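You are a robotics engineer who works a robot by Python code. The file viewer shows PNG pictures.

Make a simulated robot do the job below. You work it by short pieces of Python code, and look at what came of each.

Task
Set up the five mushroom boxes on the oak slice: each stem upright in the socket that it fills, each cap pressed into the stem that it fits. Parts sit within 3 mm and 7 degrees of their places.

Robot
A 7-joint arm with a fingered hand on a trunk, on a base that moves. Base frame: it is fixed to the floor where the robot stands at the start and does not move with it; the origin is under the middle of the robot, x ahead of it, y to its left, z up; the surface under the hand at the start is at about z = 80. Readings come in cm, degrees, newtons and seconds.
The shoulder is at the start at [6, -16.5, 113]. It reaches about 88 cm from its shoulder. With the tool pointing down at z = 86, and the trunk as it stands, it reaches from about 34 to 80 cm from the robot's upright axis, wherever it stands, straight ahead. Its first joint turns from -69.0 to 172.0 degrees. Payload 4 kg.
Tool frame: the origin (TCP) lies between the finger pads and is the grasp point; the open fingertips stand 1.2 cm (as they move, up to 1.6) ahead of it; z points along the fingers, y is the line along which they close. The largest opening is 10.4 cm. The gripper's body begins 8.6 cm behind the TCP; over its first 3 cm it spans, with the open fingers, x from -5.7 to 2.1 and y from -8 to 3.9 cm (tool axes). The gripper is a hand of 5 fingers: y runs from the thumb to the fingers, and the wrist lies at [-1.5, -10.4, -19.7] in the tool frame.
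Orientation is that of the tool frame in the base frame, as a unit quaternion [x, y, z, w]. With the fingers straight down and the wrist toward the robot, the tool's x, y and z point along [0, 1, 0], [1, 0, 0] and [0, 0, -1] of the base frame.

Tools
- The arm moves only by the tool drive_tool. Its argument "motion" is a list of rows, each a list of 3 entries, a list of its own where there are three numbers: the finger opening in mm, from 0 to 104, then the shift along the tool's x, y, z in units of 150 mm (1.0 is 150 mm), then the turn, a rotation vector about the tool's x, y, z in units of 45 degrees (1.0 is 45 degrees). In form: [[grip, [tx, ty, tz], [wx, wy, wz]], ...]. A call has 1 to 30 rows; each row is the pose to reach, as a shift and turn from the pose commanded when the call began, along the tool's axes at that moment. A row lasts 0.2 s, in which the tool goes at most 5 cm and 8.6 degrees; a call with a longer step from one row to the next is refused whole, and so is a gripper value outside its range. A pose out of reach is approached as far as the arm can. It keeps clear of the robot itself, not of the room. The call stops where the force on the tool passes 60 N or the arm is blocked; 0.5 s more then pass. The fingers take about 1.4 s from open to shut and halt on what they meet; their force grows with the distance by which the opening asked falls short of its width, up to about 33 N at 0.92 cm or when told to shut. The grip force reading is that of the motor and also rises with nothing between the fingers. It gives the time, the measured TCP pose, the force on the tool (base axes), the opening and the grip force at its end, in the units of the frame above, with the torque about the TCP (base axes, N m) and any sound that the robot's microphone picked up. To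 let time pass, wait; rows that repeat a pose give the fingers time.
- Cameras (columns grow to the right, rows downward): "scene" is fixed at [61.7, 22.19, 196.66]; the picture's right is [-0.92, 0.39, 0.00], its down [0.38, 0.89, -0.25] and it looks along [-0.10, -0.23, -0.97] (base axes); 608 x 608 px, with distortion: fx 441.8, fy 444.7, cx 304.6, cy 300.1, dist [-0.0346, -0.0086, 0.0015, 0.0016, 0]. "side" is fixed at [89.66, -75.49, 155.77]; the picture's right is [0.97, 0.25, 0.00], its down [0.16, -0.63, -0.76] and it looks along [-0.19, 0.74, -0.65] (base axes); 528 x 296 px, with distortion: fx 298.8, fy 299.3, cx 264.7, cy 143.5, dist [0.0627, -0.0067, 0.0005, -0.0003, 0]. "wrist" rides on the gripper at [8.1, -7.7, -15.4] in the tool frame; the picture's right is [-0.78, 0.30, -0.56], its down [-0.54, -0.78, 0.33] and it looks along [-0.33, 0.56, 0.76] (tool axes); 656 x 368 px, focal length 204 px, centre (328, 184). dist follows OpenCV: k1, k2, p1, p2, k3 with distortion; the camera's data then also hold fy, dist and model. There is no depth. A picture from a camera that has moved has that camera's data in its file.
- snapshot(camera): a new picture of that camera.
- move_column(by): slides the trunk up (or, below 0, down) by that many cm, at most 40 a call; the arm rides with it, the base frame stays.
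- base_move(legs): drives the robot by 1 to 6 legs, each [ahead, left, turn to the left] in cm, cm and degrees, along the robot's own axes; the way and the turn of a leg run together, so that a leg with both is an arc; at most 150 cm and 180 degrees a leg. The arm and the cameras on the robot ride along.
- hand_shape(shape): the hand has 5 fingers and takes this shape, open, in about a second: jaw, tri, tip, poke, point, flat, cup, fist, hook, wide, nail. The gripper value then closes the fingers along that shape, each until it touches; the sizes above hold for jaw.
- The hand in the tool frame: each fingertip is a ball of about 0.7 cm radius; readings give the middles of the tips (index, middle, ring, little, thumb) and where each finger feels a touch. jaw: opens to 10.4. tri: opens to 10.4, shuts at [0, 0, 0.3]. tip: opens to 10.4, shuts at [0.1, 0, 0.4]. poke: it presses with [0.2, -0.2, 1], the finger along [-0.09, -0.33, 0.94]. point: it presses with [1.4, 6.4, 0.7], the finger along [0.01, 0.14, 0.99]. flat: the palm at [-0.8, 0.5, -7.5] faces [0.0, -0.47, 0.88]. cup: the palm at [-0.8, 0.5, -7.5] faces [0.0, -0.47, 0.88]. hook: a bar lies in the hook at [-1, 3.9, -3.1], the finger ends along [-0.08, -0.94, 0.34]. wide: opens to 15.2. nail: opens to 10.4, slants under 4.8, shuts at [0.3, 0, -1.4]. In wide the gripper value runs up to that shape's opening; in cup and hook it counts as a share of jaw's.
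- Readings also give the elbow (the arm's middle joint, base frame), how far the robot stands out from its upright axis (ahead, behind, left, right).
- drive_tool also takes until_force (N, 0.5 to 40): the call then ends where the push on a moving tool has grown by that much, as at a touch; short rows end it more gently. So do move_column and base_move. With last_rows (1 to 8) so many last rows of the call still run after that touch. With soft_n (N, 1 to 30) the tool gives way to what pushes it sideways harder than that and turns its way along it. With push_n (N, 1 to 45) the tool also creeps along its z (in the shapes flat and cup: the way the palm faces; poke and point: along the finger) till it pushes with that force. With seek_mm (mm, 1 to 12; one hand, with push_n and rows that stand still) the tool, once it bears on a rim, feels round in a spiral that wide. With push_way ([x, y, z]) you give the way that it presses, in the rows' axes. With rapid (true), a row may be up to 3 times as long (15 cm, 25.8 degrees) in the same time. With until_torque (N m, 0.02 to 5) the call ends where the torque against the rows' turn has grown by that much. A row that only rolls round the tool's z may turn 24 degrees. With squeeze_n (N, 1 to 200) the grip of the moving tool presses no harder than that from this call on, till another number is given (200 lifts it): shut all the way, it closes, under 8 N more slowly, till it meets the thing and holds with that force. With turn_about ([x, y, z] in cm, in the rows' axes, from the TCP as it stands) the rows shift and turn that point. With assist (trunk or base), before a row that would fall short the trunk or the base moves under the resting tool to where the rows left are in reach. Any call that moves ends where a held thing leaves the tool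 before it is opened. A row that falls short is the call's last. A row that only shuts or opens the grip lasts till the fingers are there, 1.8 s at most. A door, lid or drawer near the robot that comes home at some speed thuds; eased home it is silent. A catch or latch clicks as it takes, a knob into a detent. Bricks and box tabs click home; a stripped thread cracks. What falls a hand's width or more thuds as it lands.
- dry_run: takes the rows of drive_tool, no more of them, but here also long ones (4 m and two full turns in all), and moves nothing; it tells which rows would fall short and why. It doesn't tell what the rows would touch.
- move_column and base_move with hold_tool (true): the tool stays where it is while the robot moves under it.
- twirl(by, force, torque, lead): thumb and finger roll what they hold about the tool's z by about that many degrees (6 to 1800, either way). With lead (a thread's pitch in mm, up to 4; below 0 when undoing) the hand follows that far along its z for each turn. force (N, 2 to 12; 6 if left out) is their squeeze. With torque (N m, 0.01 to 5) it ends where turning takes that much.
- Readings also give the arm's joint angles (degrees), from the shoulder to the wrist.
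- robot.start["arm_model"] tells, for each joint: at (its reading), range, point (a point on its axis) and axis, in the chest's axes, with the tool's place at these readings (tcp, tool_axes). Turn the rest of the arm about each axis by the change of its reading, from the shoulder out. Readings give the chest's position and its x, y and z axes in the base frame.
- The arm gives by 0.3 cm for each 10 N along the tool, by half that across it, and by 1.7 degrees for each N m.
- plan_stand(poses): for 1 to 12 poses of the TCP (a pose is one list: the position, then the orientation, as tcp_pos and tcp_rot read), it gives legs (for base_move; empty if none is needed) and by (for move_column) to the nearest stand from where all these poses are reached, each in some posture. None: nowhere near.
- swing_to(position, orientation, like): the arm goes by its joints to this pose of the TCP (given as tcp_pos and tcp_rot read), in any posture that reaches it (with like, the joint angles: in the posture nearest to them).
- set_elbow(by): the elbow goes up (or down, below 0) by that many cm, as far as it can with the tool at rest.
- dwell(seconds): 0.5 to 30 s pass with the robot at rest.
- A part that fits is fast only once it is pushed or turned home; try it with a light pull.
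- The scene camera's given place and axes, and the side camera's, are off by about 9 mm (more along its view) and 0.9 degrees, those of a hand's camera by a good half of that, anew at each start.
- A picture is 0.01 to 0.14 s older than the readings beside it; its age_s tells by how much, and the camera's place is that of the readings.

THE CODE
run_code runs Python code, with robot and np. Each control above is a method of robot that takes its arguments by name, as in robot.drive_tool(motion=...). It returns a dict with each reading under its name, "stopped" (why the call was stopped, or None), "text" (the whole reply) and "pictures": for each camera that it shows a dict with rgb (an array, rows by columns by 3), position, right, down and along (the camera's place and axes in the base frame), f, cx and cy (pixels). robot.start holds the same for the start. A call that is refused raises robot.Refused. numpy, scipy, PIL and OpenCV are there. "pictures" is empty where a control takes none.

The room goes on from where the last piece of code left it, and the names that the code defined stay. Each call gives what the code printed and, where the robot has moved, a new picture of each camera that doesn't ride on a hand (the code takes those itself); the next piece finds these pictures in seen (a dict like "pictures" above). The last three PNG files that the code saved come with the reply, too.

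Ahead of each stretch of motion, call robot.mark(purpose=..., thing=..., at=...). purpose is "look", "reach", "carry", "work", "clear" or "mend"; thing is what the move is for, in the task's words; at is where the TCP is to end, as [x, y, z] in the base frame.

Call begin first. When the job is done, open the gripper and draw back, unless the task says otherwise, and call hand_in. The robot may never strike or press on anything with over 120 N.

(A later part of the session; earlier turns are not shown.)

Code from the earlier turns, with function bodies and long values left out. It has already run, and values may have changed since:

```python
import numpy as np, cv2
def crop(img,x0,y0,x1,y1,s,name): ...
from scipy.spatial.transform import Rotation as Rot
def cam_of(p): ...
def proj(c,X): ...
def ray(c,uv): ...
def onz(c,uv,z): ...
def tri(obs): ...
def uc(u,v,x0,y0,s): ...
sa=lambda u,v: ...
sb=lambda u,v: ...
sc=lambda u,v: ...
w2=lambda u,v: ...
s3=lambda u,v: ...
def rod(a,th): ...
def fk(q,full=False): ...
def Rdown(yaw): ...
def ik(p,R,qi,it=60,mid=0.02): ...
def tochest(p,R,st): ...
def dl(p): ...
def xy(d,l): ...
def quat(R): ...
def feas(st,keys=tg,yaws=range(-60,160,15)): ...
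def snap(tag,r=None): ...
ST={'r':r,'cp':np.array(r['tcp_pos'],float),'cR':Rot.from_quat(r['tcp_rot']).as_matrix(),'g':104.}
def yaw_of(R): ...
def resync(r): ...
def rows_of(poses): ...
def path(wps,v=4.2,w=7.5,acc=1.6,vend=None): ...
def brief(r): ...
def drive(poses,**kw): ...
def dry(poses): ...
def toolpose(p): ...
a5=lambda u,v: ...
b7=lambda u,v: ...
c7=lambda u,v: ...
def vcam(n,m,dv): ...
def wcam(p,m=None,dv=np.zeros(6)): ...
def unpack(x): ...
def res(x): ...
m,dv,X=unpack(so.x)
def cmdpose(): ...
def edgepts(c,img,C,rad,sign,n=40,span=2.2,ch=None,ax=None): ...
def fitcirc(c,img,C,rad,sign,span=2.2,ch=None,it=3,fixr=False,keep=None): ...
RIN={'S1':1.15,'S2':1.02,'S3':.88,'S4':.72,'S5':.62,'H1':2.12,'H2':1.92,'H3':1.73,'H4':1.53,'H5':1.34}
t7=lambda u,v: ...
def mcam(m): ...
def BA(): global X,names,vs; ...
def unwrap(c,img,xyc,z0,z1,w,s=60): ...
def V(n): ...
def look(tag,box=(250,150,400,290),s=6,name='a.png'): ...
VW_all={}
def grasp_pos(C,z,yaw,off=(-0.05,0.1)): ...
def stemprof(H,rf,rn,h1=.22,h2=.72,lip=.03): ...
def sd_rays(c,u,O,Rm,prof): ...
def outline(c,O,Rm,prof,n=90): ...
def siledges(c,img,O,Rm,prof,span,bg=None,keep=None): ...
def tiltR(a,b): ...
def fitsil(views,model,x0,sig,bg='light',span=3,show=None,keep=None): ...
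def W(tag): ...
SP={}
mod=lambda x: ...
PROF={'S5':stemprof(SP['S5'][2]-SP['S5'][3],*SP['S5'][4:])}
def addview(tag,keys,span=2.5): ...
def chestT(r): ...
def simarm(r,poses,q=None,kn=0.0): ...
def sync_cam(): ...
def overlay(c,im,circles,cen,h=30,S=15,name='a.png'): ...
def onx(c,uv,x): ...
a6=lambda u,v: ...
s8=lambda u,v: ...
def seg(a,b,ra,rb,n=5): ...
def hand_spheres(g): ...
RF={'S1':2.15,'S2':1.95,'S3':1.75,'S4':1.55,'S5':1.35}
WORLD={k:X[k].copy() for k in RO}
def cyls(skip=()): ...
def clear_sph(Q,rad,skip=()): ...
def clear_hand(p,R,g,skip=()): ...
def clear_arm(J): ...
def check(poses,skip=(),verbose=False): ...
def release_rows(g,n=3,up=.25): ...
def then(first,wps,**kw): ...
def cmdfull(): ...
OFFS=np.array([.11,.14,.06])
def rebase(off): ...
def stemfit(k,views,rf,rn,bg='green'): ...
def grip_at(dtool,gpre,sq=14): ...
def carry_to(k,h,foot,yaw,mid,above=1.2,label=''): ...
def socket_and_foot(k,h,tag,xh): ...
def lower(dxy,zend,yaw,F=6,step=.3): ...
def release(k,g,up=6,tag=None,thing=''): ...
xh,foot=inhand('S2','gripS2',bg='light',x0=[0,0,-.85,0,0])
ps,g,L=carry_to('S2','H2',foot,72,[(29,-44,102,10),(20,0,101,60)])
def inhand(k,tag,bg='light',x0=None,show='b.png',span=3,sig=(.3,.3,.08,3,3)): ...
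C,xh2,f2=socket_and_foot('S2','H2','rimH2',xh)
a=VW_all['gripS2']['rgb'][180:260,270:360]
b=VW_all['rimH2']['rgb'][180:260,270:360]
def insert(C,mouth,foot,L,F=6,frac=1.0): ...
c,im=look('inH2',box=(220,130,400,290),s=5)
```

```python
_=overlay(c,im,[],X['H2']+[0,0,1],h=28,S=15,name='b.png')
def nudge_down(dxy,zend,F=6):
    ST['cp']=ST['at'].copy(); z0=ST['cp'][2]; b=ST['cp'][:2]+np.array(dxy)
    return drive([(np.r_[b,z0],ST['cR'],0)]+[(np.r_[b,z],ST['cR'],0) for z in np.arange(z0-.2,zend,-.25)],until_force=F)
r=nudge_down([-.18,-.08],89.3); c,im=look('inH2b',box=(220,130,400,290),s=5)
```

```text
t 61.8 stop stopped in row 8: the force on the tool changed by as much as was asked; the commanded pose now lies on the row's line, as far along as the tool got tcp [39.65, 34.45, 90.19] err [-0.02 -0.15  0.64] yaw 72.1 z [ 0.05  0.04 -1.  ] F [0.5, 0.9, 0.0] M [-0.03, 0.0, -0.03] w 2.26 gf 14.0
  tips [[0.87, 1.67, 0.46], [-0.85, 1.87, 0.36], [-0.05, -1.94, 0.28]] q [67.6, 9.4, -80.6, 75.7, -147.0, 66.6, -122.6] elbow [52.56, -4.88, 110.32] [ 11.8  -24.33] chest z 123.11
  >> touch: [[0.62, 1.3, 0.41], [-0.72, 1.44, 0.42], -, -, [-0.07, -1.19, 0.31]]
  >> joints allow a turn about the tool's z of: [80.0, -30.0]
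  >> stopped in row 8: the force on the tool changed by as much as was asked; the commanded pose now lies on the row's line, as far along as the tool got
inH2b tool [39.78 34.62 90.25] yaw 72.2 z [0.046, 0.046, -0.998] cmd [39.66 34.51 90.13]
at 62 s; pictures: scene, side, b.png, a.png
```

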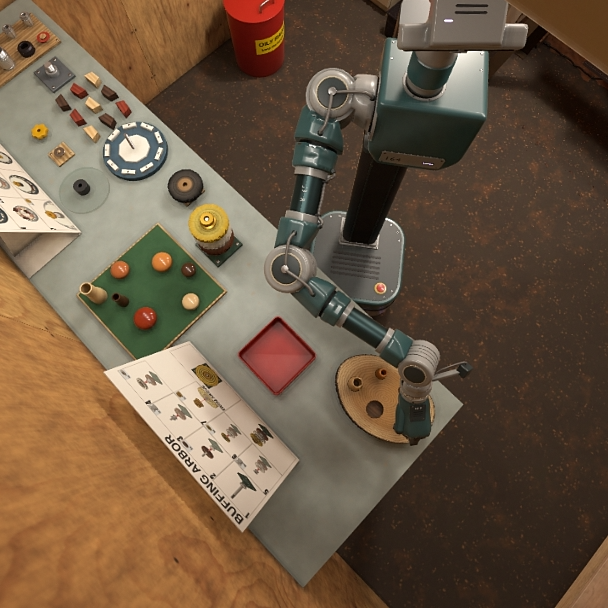

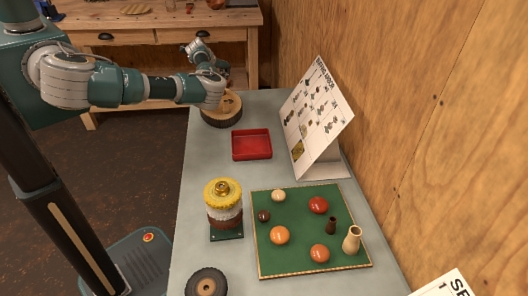

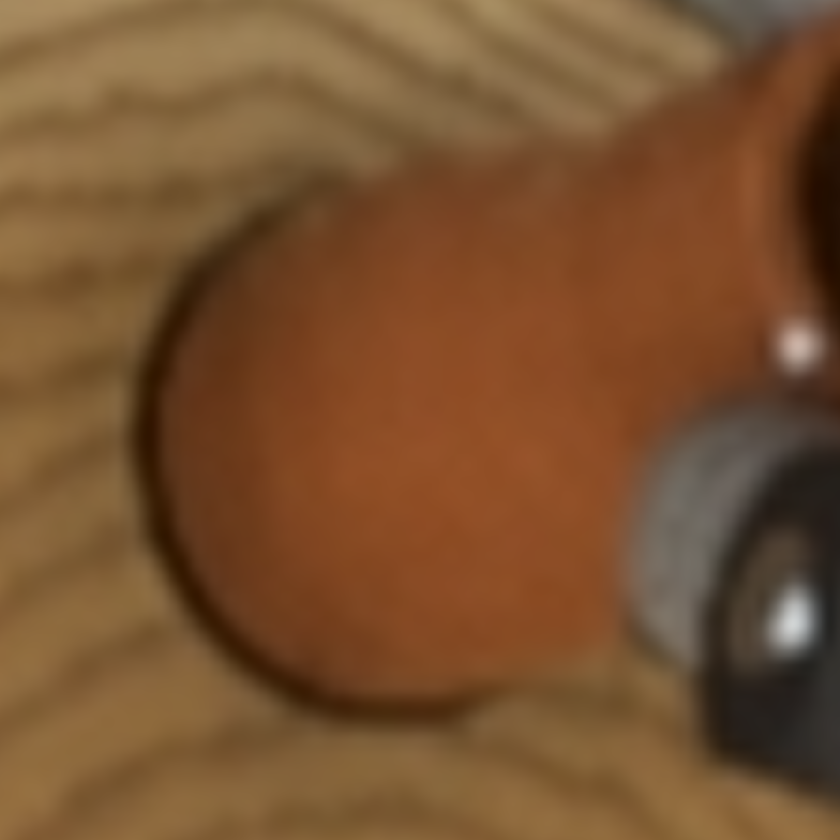

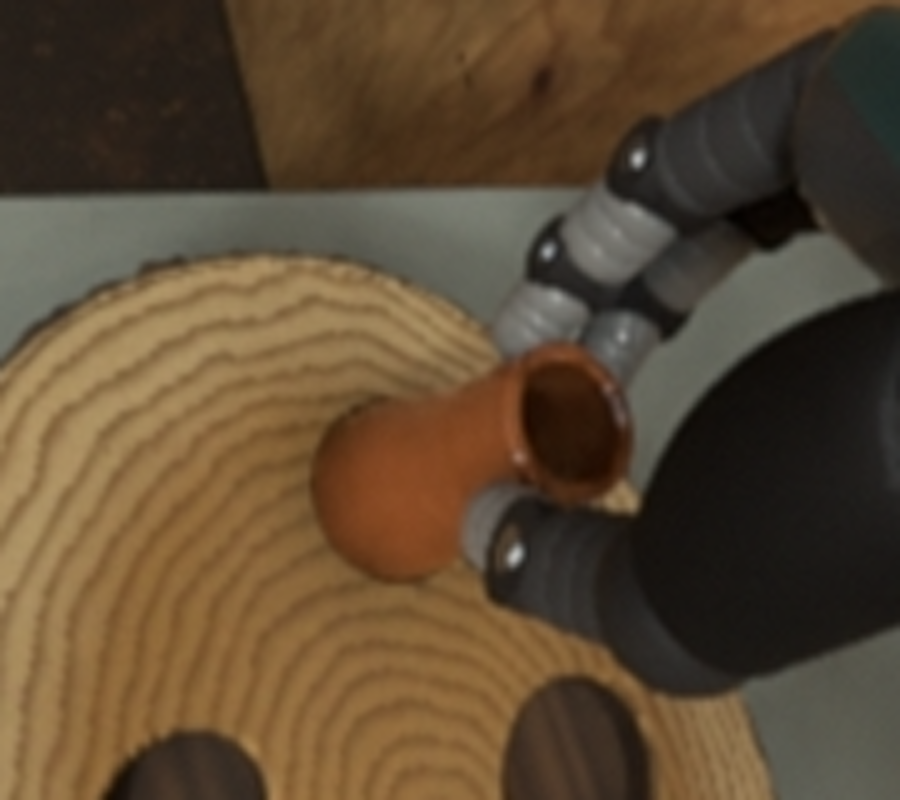

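```python
def release(k,g,up=6,tag=None,thing='',yaw=None):
    rebase(OFFS); p0=ST['cp']+[0,0,.1]
    robot.mark(purpose='clear',thing=thing,at=[float(a) for a in p0+[0,0,up]])
    r=drive(then([(p0,ST['cR'],g)]*3,[(p0+[0,0,up],yaw_of(ST['cR']) if yaw is None else yaw,g+2)],acc=2))
    return look(tag,box=(170,130,420,368),s=4,name='b.png')
WORLD['S2']=np.r_[X['H2'][:2],91.0]
c,im=release('S2',45,5.5,'relS2','second largest stem')
rebase(np.array([.2,.15,.1]))
gS=grasp_pos(X['S1'],X['S1'][2]-.75,0,(0,.05))
ps=path([(np.r_[xy(20,-2),101],60,48),(np.r_[xy(33,-42),101],18,50),(gS+[0,0,6],0,52),(gS,0,50)],vend=.6)
check(ps,('S1',)); dry(ps)
```

```text
t 63.7 stop None tcp [39.67, 34.43, 95.9] err [-0.1  -0.22  0.11] yaw 71.9 z [ 0.  0. -1.] F [0.0, -0.5, 0.6] M [0.0, 0.0, -0.01] w 4.66 gf 0.1
  tips [[0.82, 2.95, 0.39], [-0.82, 3.06, 0.42], [-0.14, -3.07, 0.29]] q [72.8, 9.6, -77.3, 76.6, -138.2, 72.0, -126.1] elbow [53.04, -4.09, 113.45] [ 12.55 -23.78] chest z 123.12
  >> joints allow a turn about the tool's z of: [80.0, -30.0]
relS2 tool [39.73 34.73 96.02] yaw 72.2 z [-0.001, 0.0, -1.0] cmd [39.59 34.52 95.68]
28 rows; hand (3.3, 'S4') row 27 arm (9.6, 'nut') row 7 ik err 0.00 joint margins [97. 34. 70. 19. 26. 31. 40.] end q [  53.   84.  -75.   60. -112.   41. -129.] elbow z 120
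28 rows; every row is in reach
fingertips at the last pose, as now bent (base frame): [[103.4, -26.3, 88.8], [103.4, -28.0, 88.8], [99.7, -29.7, 94.7], [99.7, -30.9, 95.4], [97.3, -27.3, 88.9]]
at 64 s; pictures: scene, side, b.png
```

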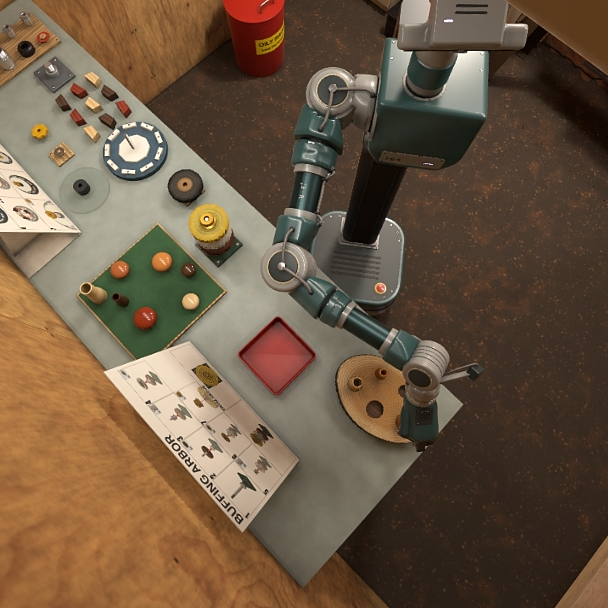

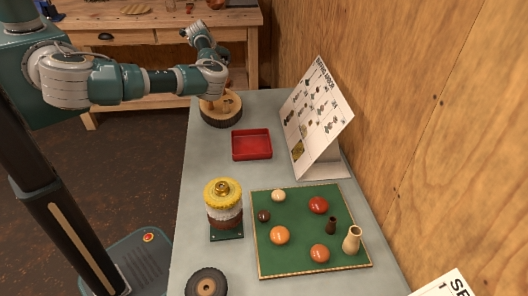

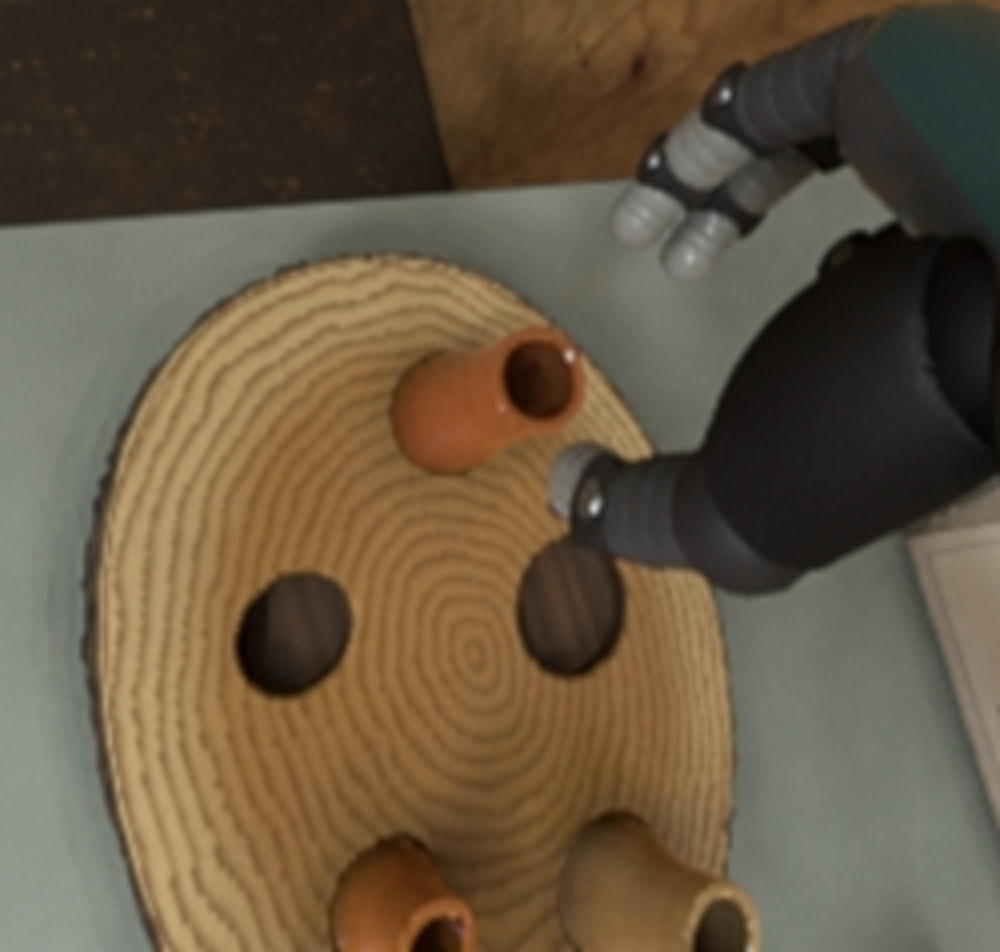

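```python
robot.mark(purpose='reach',thing='largest stem',at=[float(a) for a in gS])
r=drive(ps); c,im=look('atS1',box=(230,150,400,330),s=5)
stemfit('S1',[W('atS1')],2.1,1.61); d=ST['aR'].T@(SP['S1'][:3]-ST['at']); print('in tool',d)
C,rad,e,n=fitcirc(c,im,X['S1'],RIN['S1'],1,span=2); print(C,rad,e,n,'in tool',ST['aR'].T@(C-ST['at']))
```

```text
t 70.1 stop None tcp [100.43, -27.23, 89.28] err [-0.16 -0.15  0.02] yaw 0.3 z [ 0. -0. -1.] F [-0.1, 0.6, 0.5] M [-0.01, 0.02, -0.04] w 5.05 gf 0.0
  tips [[0.95, 3.24, 0.4], [-0.92, 3.13, 0.45], [-0.07, -3.27, 0.34]] q [46.5, 84.8, -68.2, 63.2, -114.6, 41.5, -127.1] elbow [63.63, -44.28, 120.36] [  7.2 -65. ] chest z 123.31
  >> joints allow a turn about the tool's z of: [70.0, -20.0]
atS1 tool [100.71 -27.05  89.31] yaw 0.3 z [0.002, -0.004, -1.0] cmd [100.4 -27.2  89.2]
S1 [100.72 -27.06  90.01  81.93   2.1    1.61   0.18   0.66   0.02] med res 0.10
in tool [-0.02  0.01 -0.7 ]
[100.77 -27.13  90.01] 1.223713005196479 0.019013498544085405 28 in tool [-0.09  0.06 -0.7 ]
at 70 s; pictures: scene, side, a.png, b.png
```

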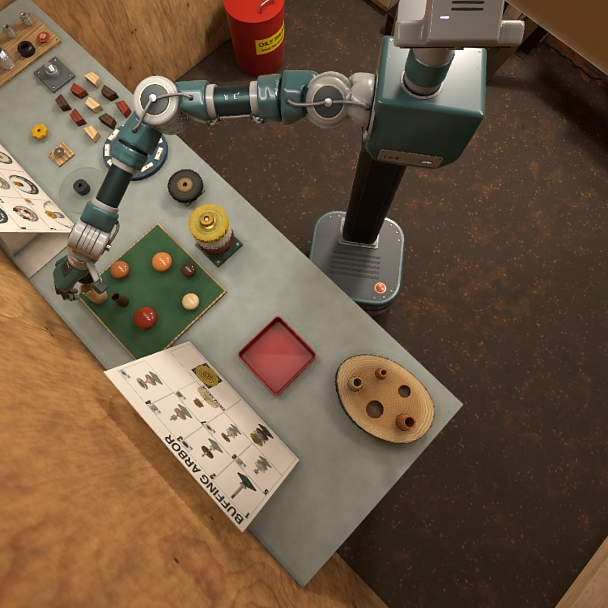

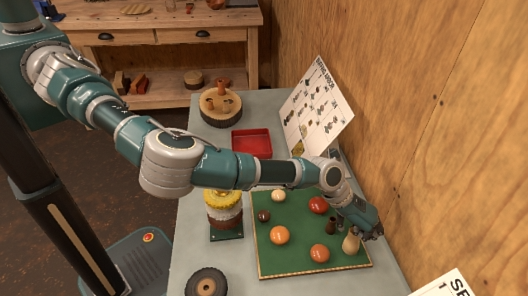

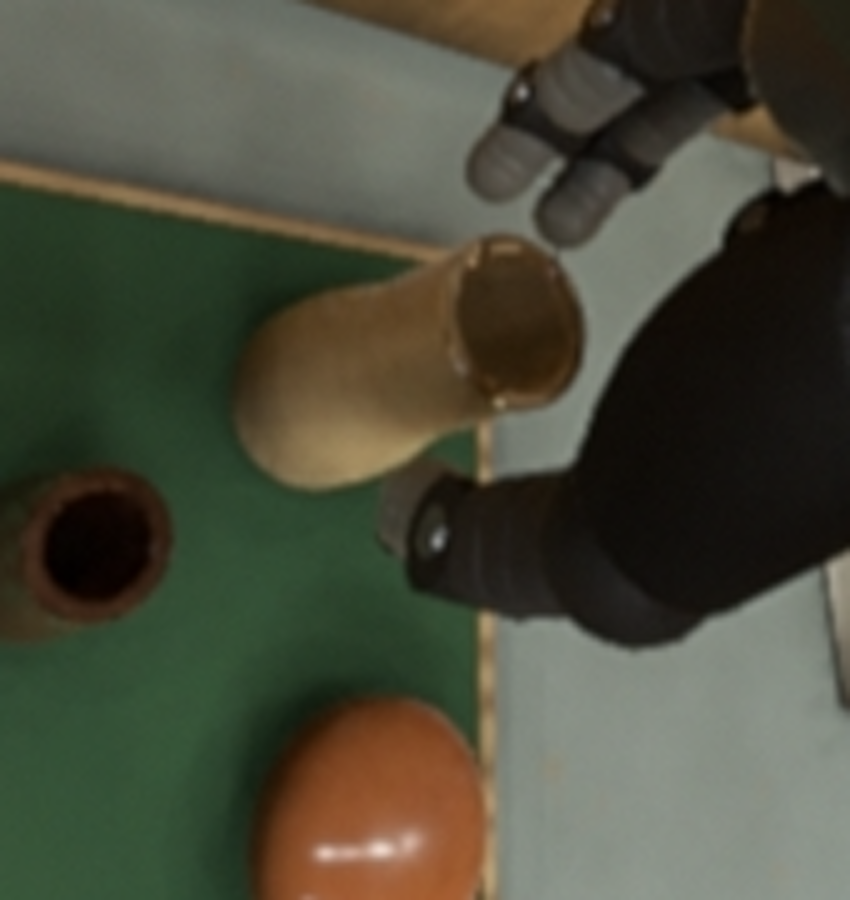

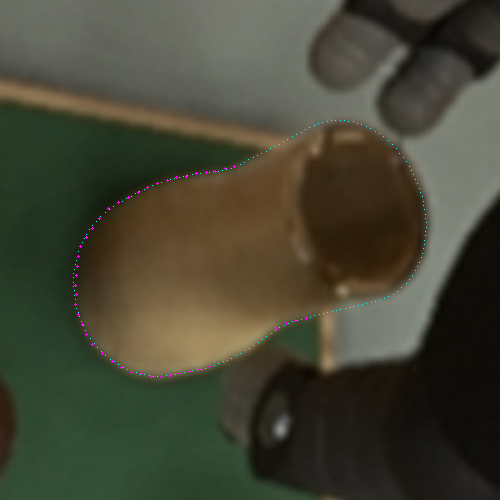

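```python
r=grip_at([0,0,0],44)
c,im=look('gripS1',name=None); xh,foot=inhand('S1','gripS1',bg='light',x0=[0,0,-.7,0,0])
def carry_to(k,h,foot,yaw,mid,above=1.2,up=5,top=2.5):
    rebase(OFFS); L=ST['cp'][2]-81.45
    g=np.r_[X[h][:2],84.83+L+above]-Rdown(yaw)@np.r_[foot[:2],0]
    ps=path([(ST['cp']+[0,0,up],ST['cR'],0)]+[(np.r_[xy(d,l),z],y,0) for d,l,z,y in mid]+[(g+[0,0,top],yaw,0),(g,yaw,0)],vend=.6)
    check(ps,(k,))
    cl=[clear_sph(np.array([p+[0,0,-L+RF[k]*.6],p+[0,0,-L/2]]),np.array([RF[k]*1.15]*2),(k,)) for p,R,_ in ps]; print('load clearance',[a[0] for a in cl])
    return ps,g,L
ps,g,L=carry_to('S1','H1',foot,70,[(33,-42,102,18),(21,-3,102,60)],up=8,top=5); dry(ps)
```

```text
t 71.7 stop None tcp [100.43, -27.21, 89.29] err [-0.28 -0.16 -0.02] yaw 0.3 z [ 0. -0. -1.] F [0.5, 0.7, 0.0] M [0.01, -0.02, 0.01] w 2.63 gf 10.0
  tips [[0.79, 1.79, 0.44], [-0.85, 1.84, 0.38], [-0.03, -2.29, 0.24]] q [46.5, 84.8, -68.2, 63.2, -114.6, 41.5, -127.1] elbow [63.63, -44.28, 120.36] [  7.2 -65. ] chest z 123.31
  >> mean force: [0.13, -0.07, 0.37]
  >> touch: [[0.61, 1.33, 0.42], [-0.69, 1.23, 0.39], -, -, [-0.02, -1.69, 0.24]]
  >> joints allow a turn about the tool's z of: [70.0, -20.0]
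gripS1 tool [100.72 -27.04  89.32] yaw 0.3 z [0.002, -0.004, -1.0] cmd [100.41 -27.22  89.17]
in hand: mouth [-0.03 -0.22 -0.7 ] tilt [-1.34 -0.14] bias 0.00 foot [-0.05 -0.03  7.37] n [59] res 0.13
27 rows; hand (4.5, 'S4') row 0 arm (7.8, 'nut') row 17 ik err 0.00 joint margins [100.  43.  75.  20.  21.  28.  39.] end q [  65.   20.  -72.   87. -143.   74. -128.] elbow z 110
load clearance [2.9, 3.3, 4.1, 3.7, 4.1, 5.5, 8.1, 9.1, 8.4, 8.6, 10.0, 12.4, 14.3, 15.3, 16.2, 17.0, 13.1, 9.4, 6.1, 3.7, 2.7, 3.3, 4.3, 3.7, 3.5, 3.3, 3.2]
27 rows; every row is in reach
fingertips at the last pose, as now bent (base frame): [[44.8, 31.0, 93.4], [46.4, 30.4, 93.4], [47.0, 27.6, 99.4], [48.0, 27.1, 100.0], [44.1, 26.9, 93.5]]
at 72 s; pictures: scene, side, b.png
```

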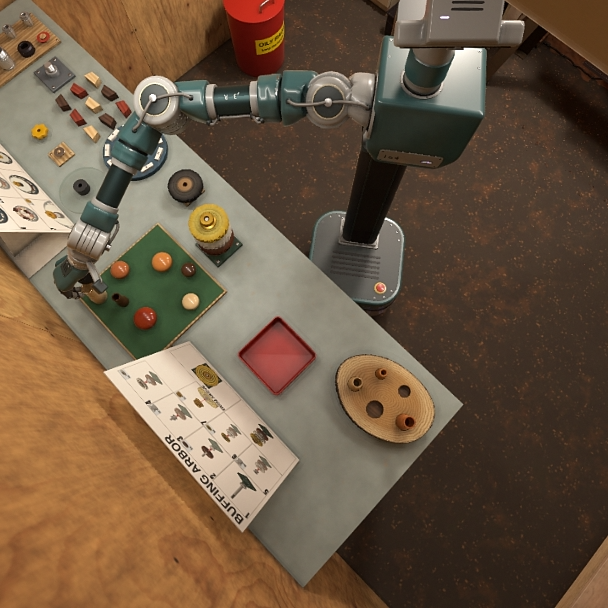

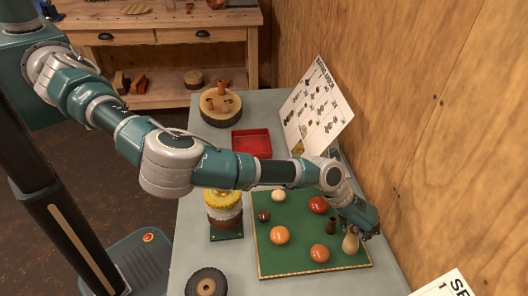

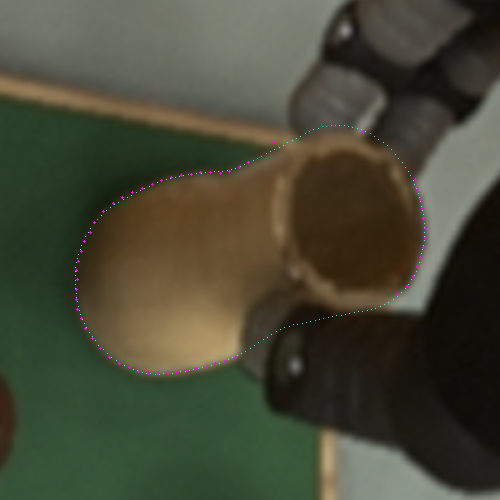

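```python
robot.mark(purpose='carry',thing='largest stem',at=[float(g[0]),float(g[1]),float(g[2]-2.7)])
r=drive(ps); c,im=look('rimH1',box=(170,130,400,330),s=4)
C,xh2,f2=socket_and_foot('S1','H1','rimH1',xh)
for k in ['H4']: print(k,fitcirc(c,im,X[k],RIN[k],1)[0]-X[k])
a=VW_all['gripS1']['rgb'][180:260,265:355]; b=VW_all['rimH1']['rgb'][180:260,265:355]
crop(np.hstack([a,b,(a//2+b//2)]),0,0,270,80,6,'c.png')
```

```text
t 78.2 stop None tcp [44.95, 29.12, 93.69] err [-0.06 -0.09 -0.12] yaw 70.2 z [-0.  0. -1.] F [1.4, -0.5, -0.5] M [-0.02, -0.03, -0.02] w 2.42 gf 13.6
  tips [[0.82, 1.69, 0.33], [-0.85, 1.84, 0.38], [0.02, -2.23, 0.27]] q [65.7, 20.9, -72.7, 88.7, -142.5, 73.6, -126.5] elbow [57.29, -9.92, 110.43] [ 14.29 -30.79] chest z 123.22
  >> touch: [[0.69, 1.34, 0.29], [-0.75, 1.32, 0.41], -, -, [-0.14, -1.67, 0.35]]
  >> joints allow a turn about the tool's z of: [110.0, -30.0]
rimH1 tool [45.   29.11 93.81] yaw 70.2 z [0.001, 0.004, -1.0] cmd [44.97 29.02 93.8 ]
H1 [45.13 29.12 84.88] d [ 0.07 -0.05  0.  ] e 0.026 17
in hand: mouth [-0.19 -0.14 -0.7 ] tilt [0.51 2.84] bias -0.03 foot [ 0.21 -0.21  7.37] n [75] res 0.25
foot [44.73 29.01 86.44] foot-socket [-0.4  -0.1   1.56]
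H4 [ 0.07 -0.08  0.  ]
at 78 s; pictures: scene, side, a.png, b.png, c.png
```

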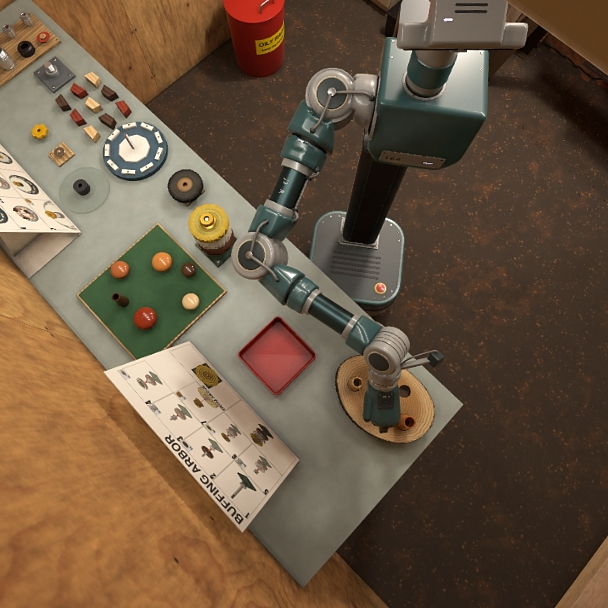

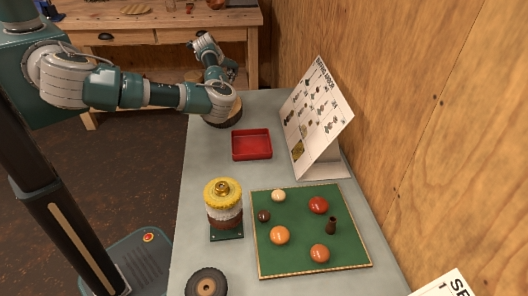

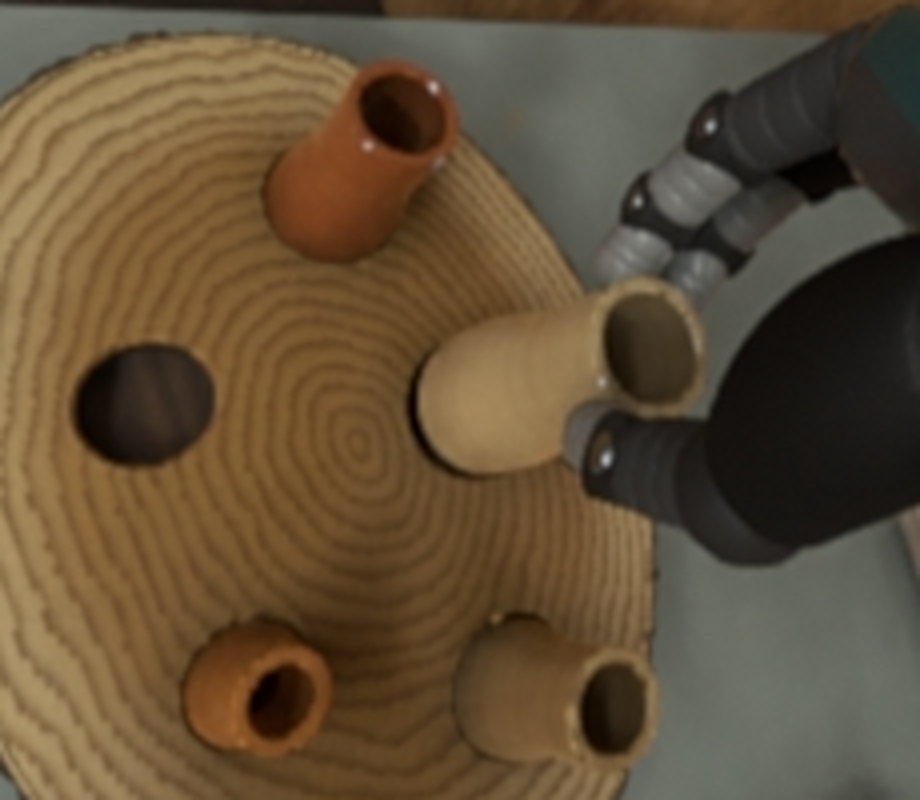

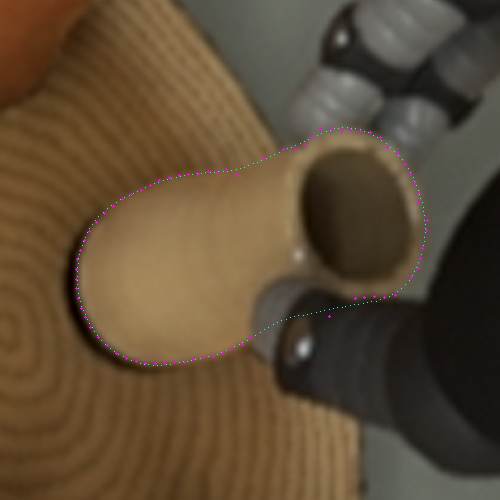

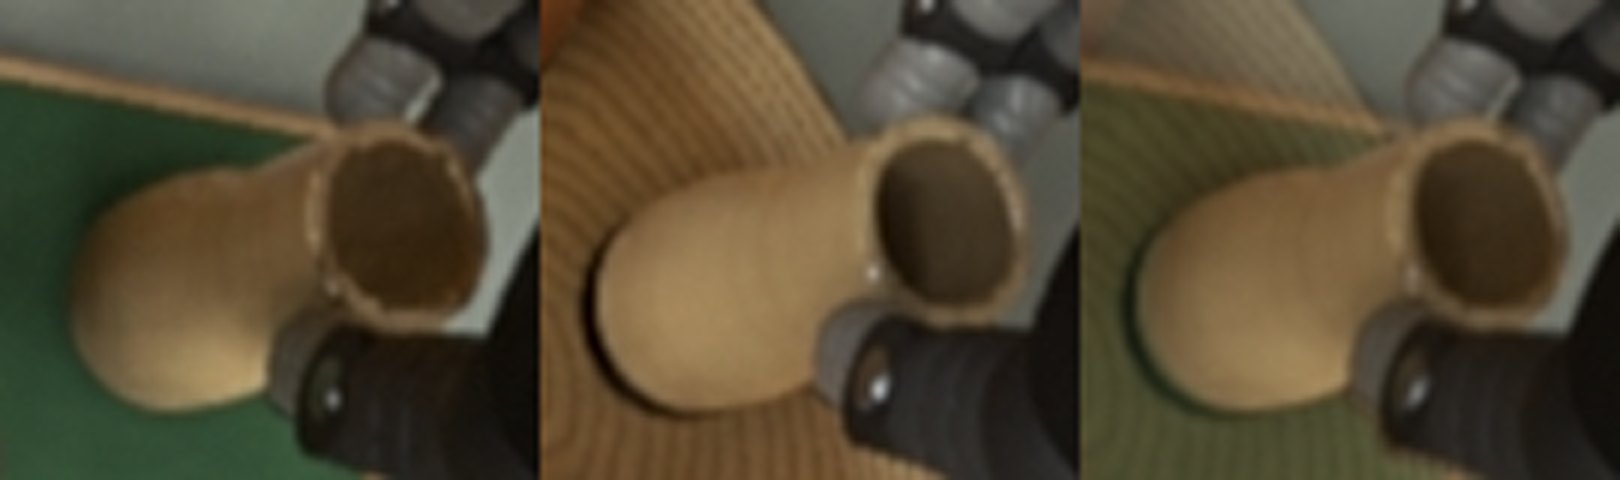

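```python
r=insert(C,[-.15,-.14,-.7],[.12,-.15,7.37],L,frac=.8); c,im=look('inH1',box=(220,130,400,290),s=5)
```

```text
lean [-0.64 -1.42 -0.  ] foot shift [0.3  0.07]
t 81.0 stop stopped in row 12: the force on the tool changed by as much as was asked; the commanded pose now lies on the row's line, as far along as the tool got tcp [44.95, 29.31, 91.27] err [-0.15  0.04  0.95] yaw 70.2 z [ 0.03 -0.01 -1.  ] F [0.3, 0.0, 1.5] M [0.02, 0.01, 0.03] w 2.54 gf 14.1
  tips [[0.77, 1.67, 0.31], [-1.03, 1.71, 0.26], [0.09, -2.21, 0.32]] q [64.6, 19.8, -74.8, 86.3, -144.5, 71.9, -126.2] elbow [56.99, -9.55, 109.85] [ 14.15 -30.33] chest z 123.22
  >> touch: [[0.62, 1.33, 0.29], [-0.74, 1.25, 0.35], -, -, [0.0, -1.64, 0.28]]
  >> joints allow a turn about the tool's z of: [110.0, -30.0]
  >> stopped in row 12: the force on the tool changed by as much as was asked; the commanded pose now lies on the row's line, as far along as the tool got
inH1 tool [45.04 29.38 91.35] yaw 70.2 z [0.025, -0.008, -1.0] cmd [45.03 29.25 91.25]
at 81 s; pictures: scene, side, a.png
```

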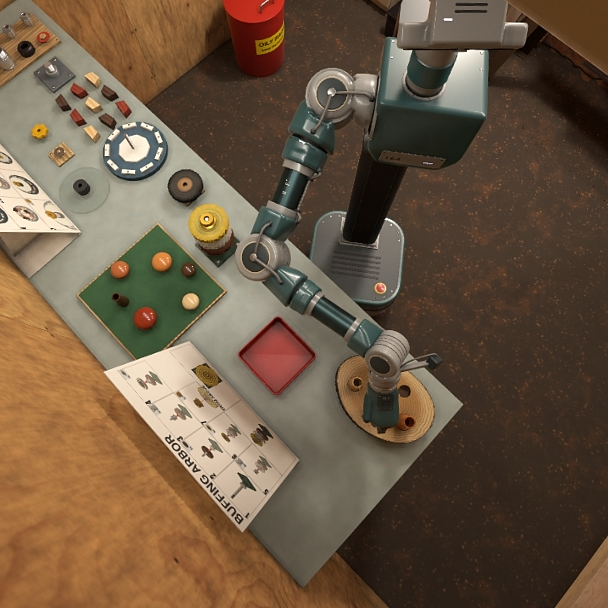

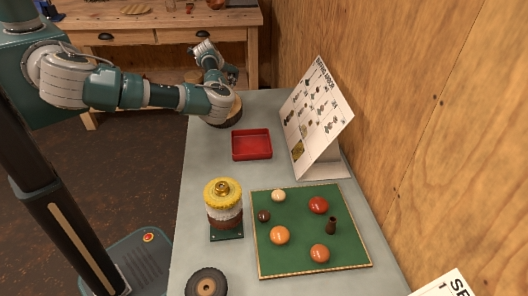

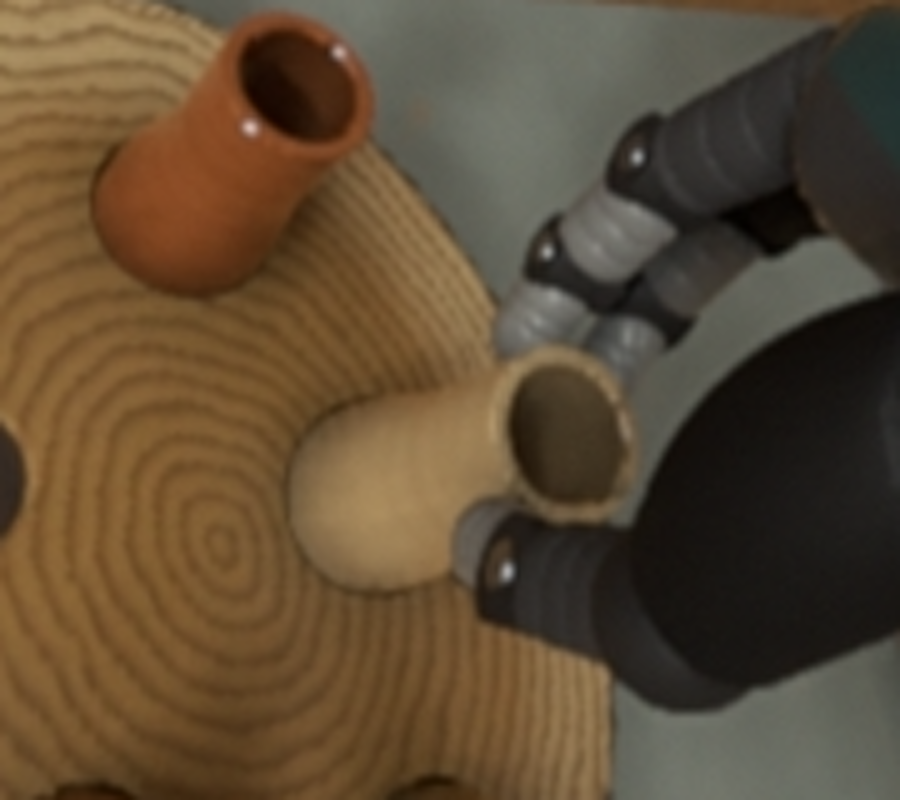

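```python
WORLD['S1']=np.r_[X['H1'][:2],91.95]
c,im=release('S1',48,5.5,'relS1','largest stem')
print('H4',[(y,clear_hand(np.r_[X['H4'][:2],88.5],Rdown(y),40,('S4',))) for y in range(30,111,10)])
C,rad,e,n=fitcirc(*W('atS1'),X['S4'],RIN['S4'],1,span=2); print(C,rad,e,n)
rebase(np.array([.25,.15,.1]))
gS=grasp_pos([95.02,-22.97],X['S4'][2]-.75,0,(0,.05))
ps=path([(np.r_[xy(20,-6),101],58,44),(np.r_[xy(32,-40),100],18,42),(gS+[0,0,6],0,42),(gS,0,41)],vend=.6)
check(ps,('S4',)); dry(ps)
```

```text
t 83.8 stop None tcp [45.07, 29.3, 96.79] err [-0.07 -0.09 -0.12] yaw 70.1 z [-0.  0. -1.] F [0.3, -0.1, -0.6] M [-0.04, -0.01, -0.03] w 4.92 gf 0.0
  tips [[0.87, 3.11, 0.4], [-0.97, 3.19, 0.5], [-0.02, -3.29, 0.26]] q [69.1, 21.0, -72.1, 89.4, -139.1, 76.1, -127.0] elbow [57.75, -8.95, 112.26] [ 15.08 -30.06] chest z 123.22
  >> joints allow a turn about the tool's z of: [110.0, -30.0]
relS1 tool [45.21 29.36 96.9 ] yaw 70.2 z [-0.0, 0.002, -1.0] cmd [45.03 29.17 96.9 ]
H4 [(30, (1.5, 'S2')), (40, (1.1, 'S2')), (50, (1.0, 'S2')), (60, (1.1, 'S2')), (70, (1.0, 'S2')), (80, (1.0, 'S2')), (90, (1.3, 'S2')), (100, (1.2, 'S2')), (110, (1.2, 'S2'))]
[ 95.12 -23.05  87.26] 0.7983540682130721 0.013312945843543478 39
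24 rows; hand (4.2, 'Cred') row 23 arm (8.1, 'nut') row 5 ik err 0.00 joint margins [101.  46.  75.  17.  25.  29.  45.] end q [  45.   85.  -72.   75. -126.   44. -109.] elbow z 120
24 rows; every row is in reach
fingertips at the last pose, as now bent (base frame): [[97.8, -22.2, 86.0], [97.9, -24.0, 86.0], [94.0, -25.6, 91.9], [93.9, -26.7, 92.6], [91.4, -23.1, 86.1]]
at 84 s; pictures: scene, side, b.png
```

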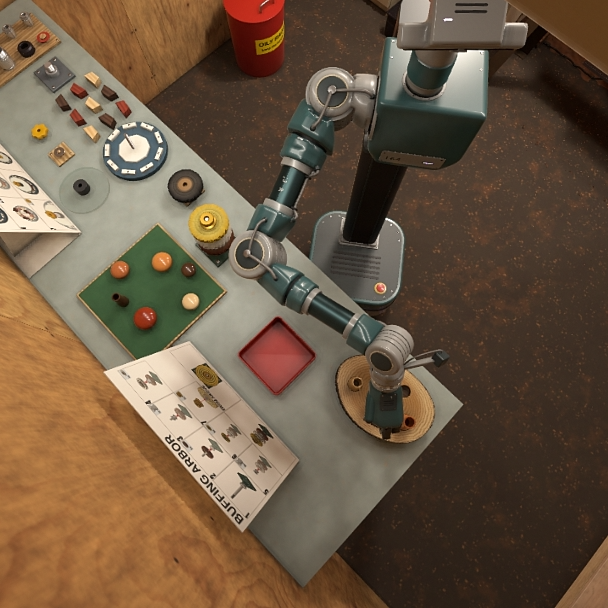

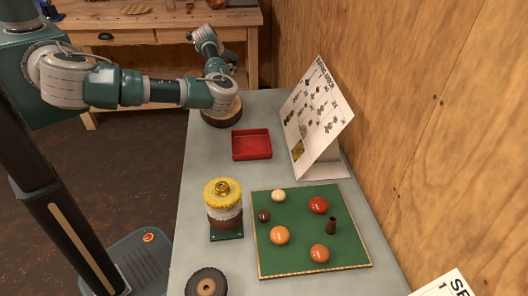

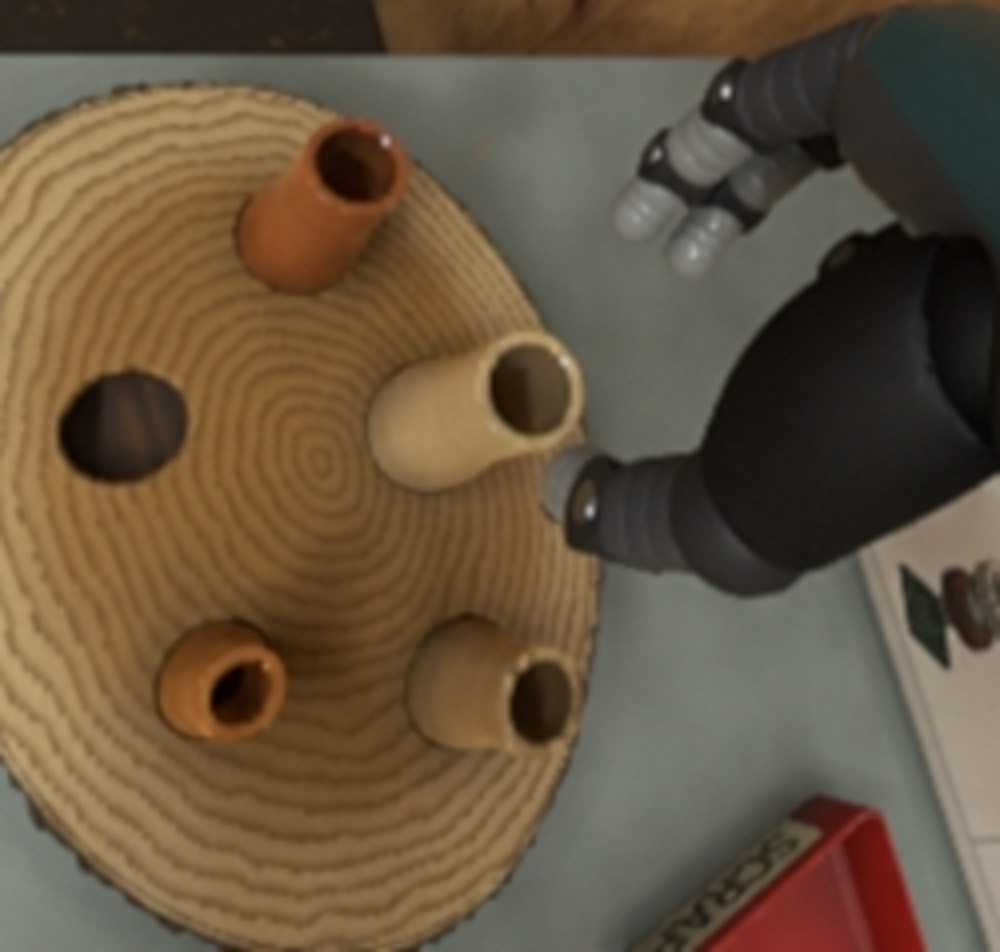

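```python
robot.mark(purpose='reach',thing='second smallest stem',at=[float(a) for a in gS])
r=drive(ps); c,im=look('atS4',box=(230,150,400,330),s=5)
stemfit('S4',[W('atS4')],1.51,1.16); d=ST['aR'].T@(SP['S4'][:3]-ST['at']); print('in tool',d)
C,rad,e,n=fitcirc(c,im,X['S4'],RIN['S4'],1,span=2); print(C,rad,e,n,'in tool',ST['aR'].T@(C-ST['at']))
```

```text
t 89.0 stop None tcp [94.69, -23.15, 86.23] err [-0.28 -0.18 -0.28] yaw 0.0 z [-0.  0. -1.] F [0.5, -0.3, 0.1] M [-0.01, 0.0, 0.02] w 4.35 gf 0.0
  tips [[0.92, 2.84, 0.31], [-0.95, 2.78, 0.32], [-0.09, -2.9, 0.29]] q [40.6, 85.8, -67.3, 77.4, -127.4, 44.4, -106.8] elbow [63.22, -44.54, 120.68] [  6.73 -65.09] chest z 123.36
  >> joints allow a turn about the tool's z of: [90.0, -20.0]
atS4 tool [ 94.9  -22.87  86.23] yaw 0.1 z [-0.003, 0.001, -1.0] cmd [ 94.68 -23.07  86.34]
S4 [ 95.   -22.91  87.27  81.68   1.41   1.06   0.24   0.66   0.02] med res 0.15
in tool [-0.03  0.09 -1.04]
[ 94.96 -22.95  87.26] 0.7871956345036445 0.01375514835962488 32 in tool [-0.07  0.05 -1.04]
at 89 s; pictures: scene, side, a.png, b.png
```

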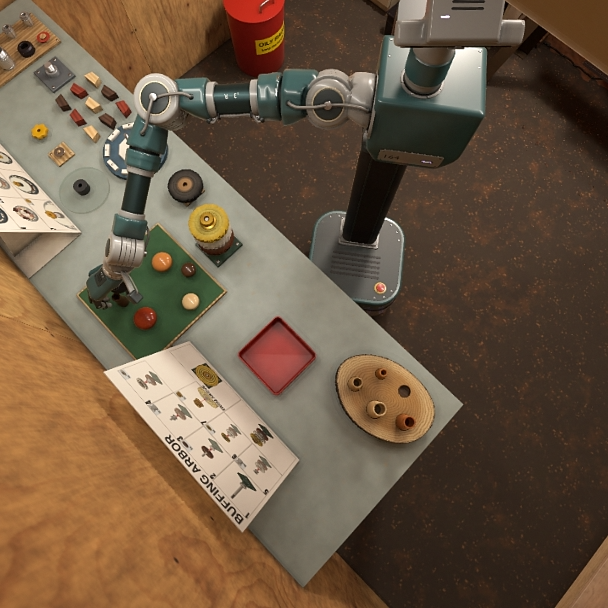

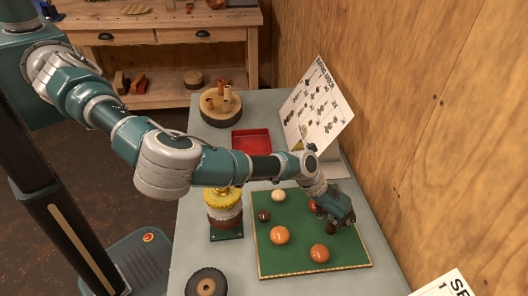

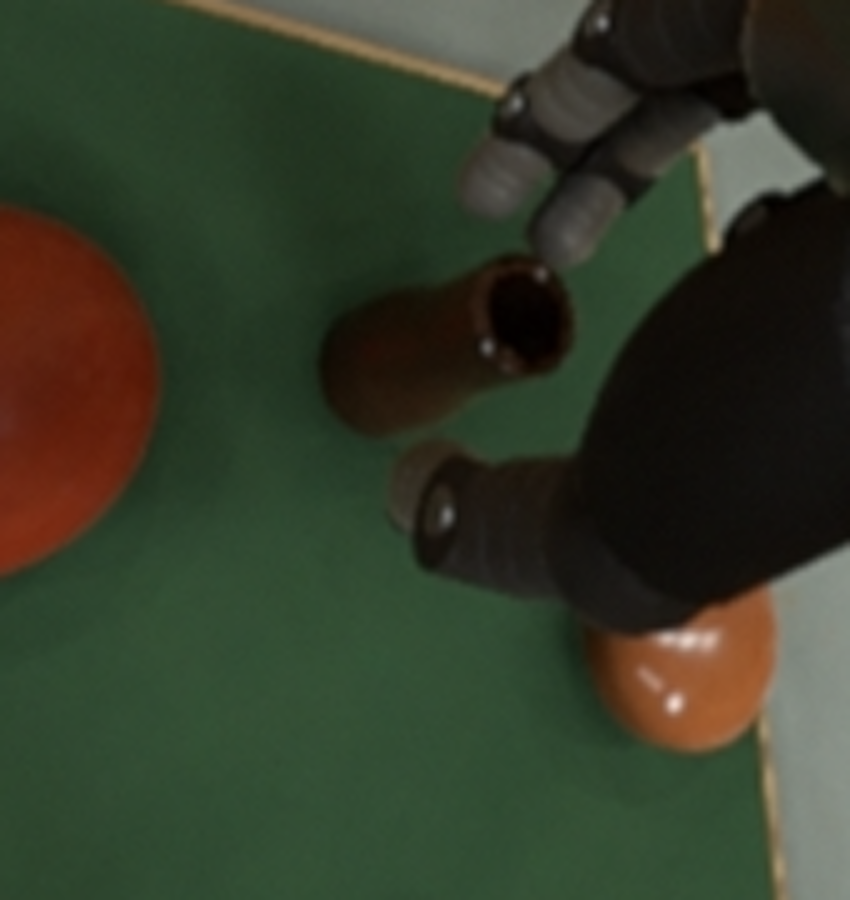

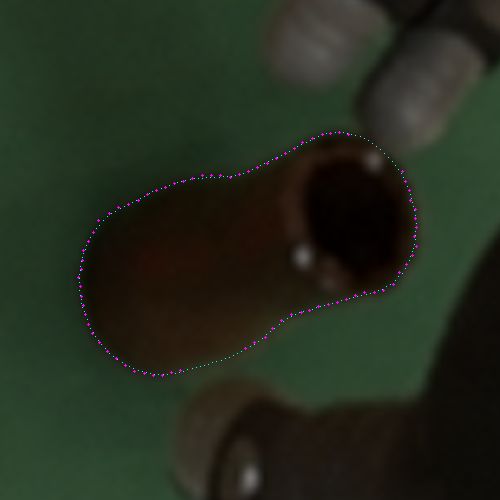

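```python
r=grip_at([0,0,-.2],36)
c,im=look('gripS4',name=None); zm=(ST['aR'].T@(X['S4']-ST['at']))[2]; xh,foot=inhand('S4','gripS4',bg='green',x0=[0,0,zm,0,0])
ps,g,L=carry_to('S4','H4',foot,70,[(32,-40,100,18),(12,-3,99,60)],up=5,top=5); dry(ps)
```

```text
t 90.8 stop None tcp [94.73, -23.17, 86.38] err [-0.17 -0.3  -0.05] yaw 0.0 z [-0.  0. -1.] F [0.1, 0.8, -1.0] M [0.01, 0.01, -0.02] w 1.86 gf 9.3
  tips [[0.76, 1.08, 0.3], [-0.85, 1.52, 0.43], [-0.03, -1.74, 0.24]] q [40.7, 86.0, -67.2, 77.5, -127.2, 44.5, -107.0] elbow [63.52, -44.4, 120.93] [  7.06 -65.07] chest z 123.36
  >> touch: [[0.37, 0.7, 0.25], [-0.73, 0.99, 0.35], -, -, [-0.11, -1.08, 0.14]]
  >> joints allow a turn about the tool's z of: [90.0, -20.0]
gripS4 tool [ 94.89 -22.88  86.52] yaw 0.1 z [-0.004, 0.002, -1.0] cmd [ 94.68 -23.1   86.6 ]
in hand: mouth [-0.43 -0.1  -0.74] tilt [0.14 6.06] bias 0.02 foot [ 0.16 -0.11  4.81] n [54] res 0.13
27 rows; hand (2.7, 'S2') row 26 arm (5.1, 'nut') row 16 ik err 0.00 joint margins [104.  36.  72.  12.  14.  19.  52.] end q [  61.   13.  -75.   90. -150.   79. -119.] elbow z 108
load clearance [3.4, 3.9, 5.4, 5.9, 7.1, 8.8, 9.0, 9.4, 10.4, 12.4, 15.1, 18.3, 20.1, 20.0, 16.4, 12.9, 9.6, 6.9, 5.0, 4.5, 3.9, 4.4, 4.3, 4.1, 3.8, 3.6, 3.6]
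27 rows; every row is in reach
fingertips at the last pose, as now bent (base frame): [[36.1, 29.4, 90.8], [37.8, 29.2, 90.7], [38.6, 26.6, 96.8], [39.6, 26.1, 97.5], [35.9, 26.5, 90.9]]
at 91 s; pictures: scene, side, b.png
```

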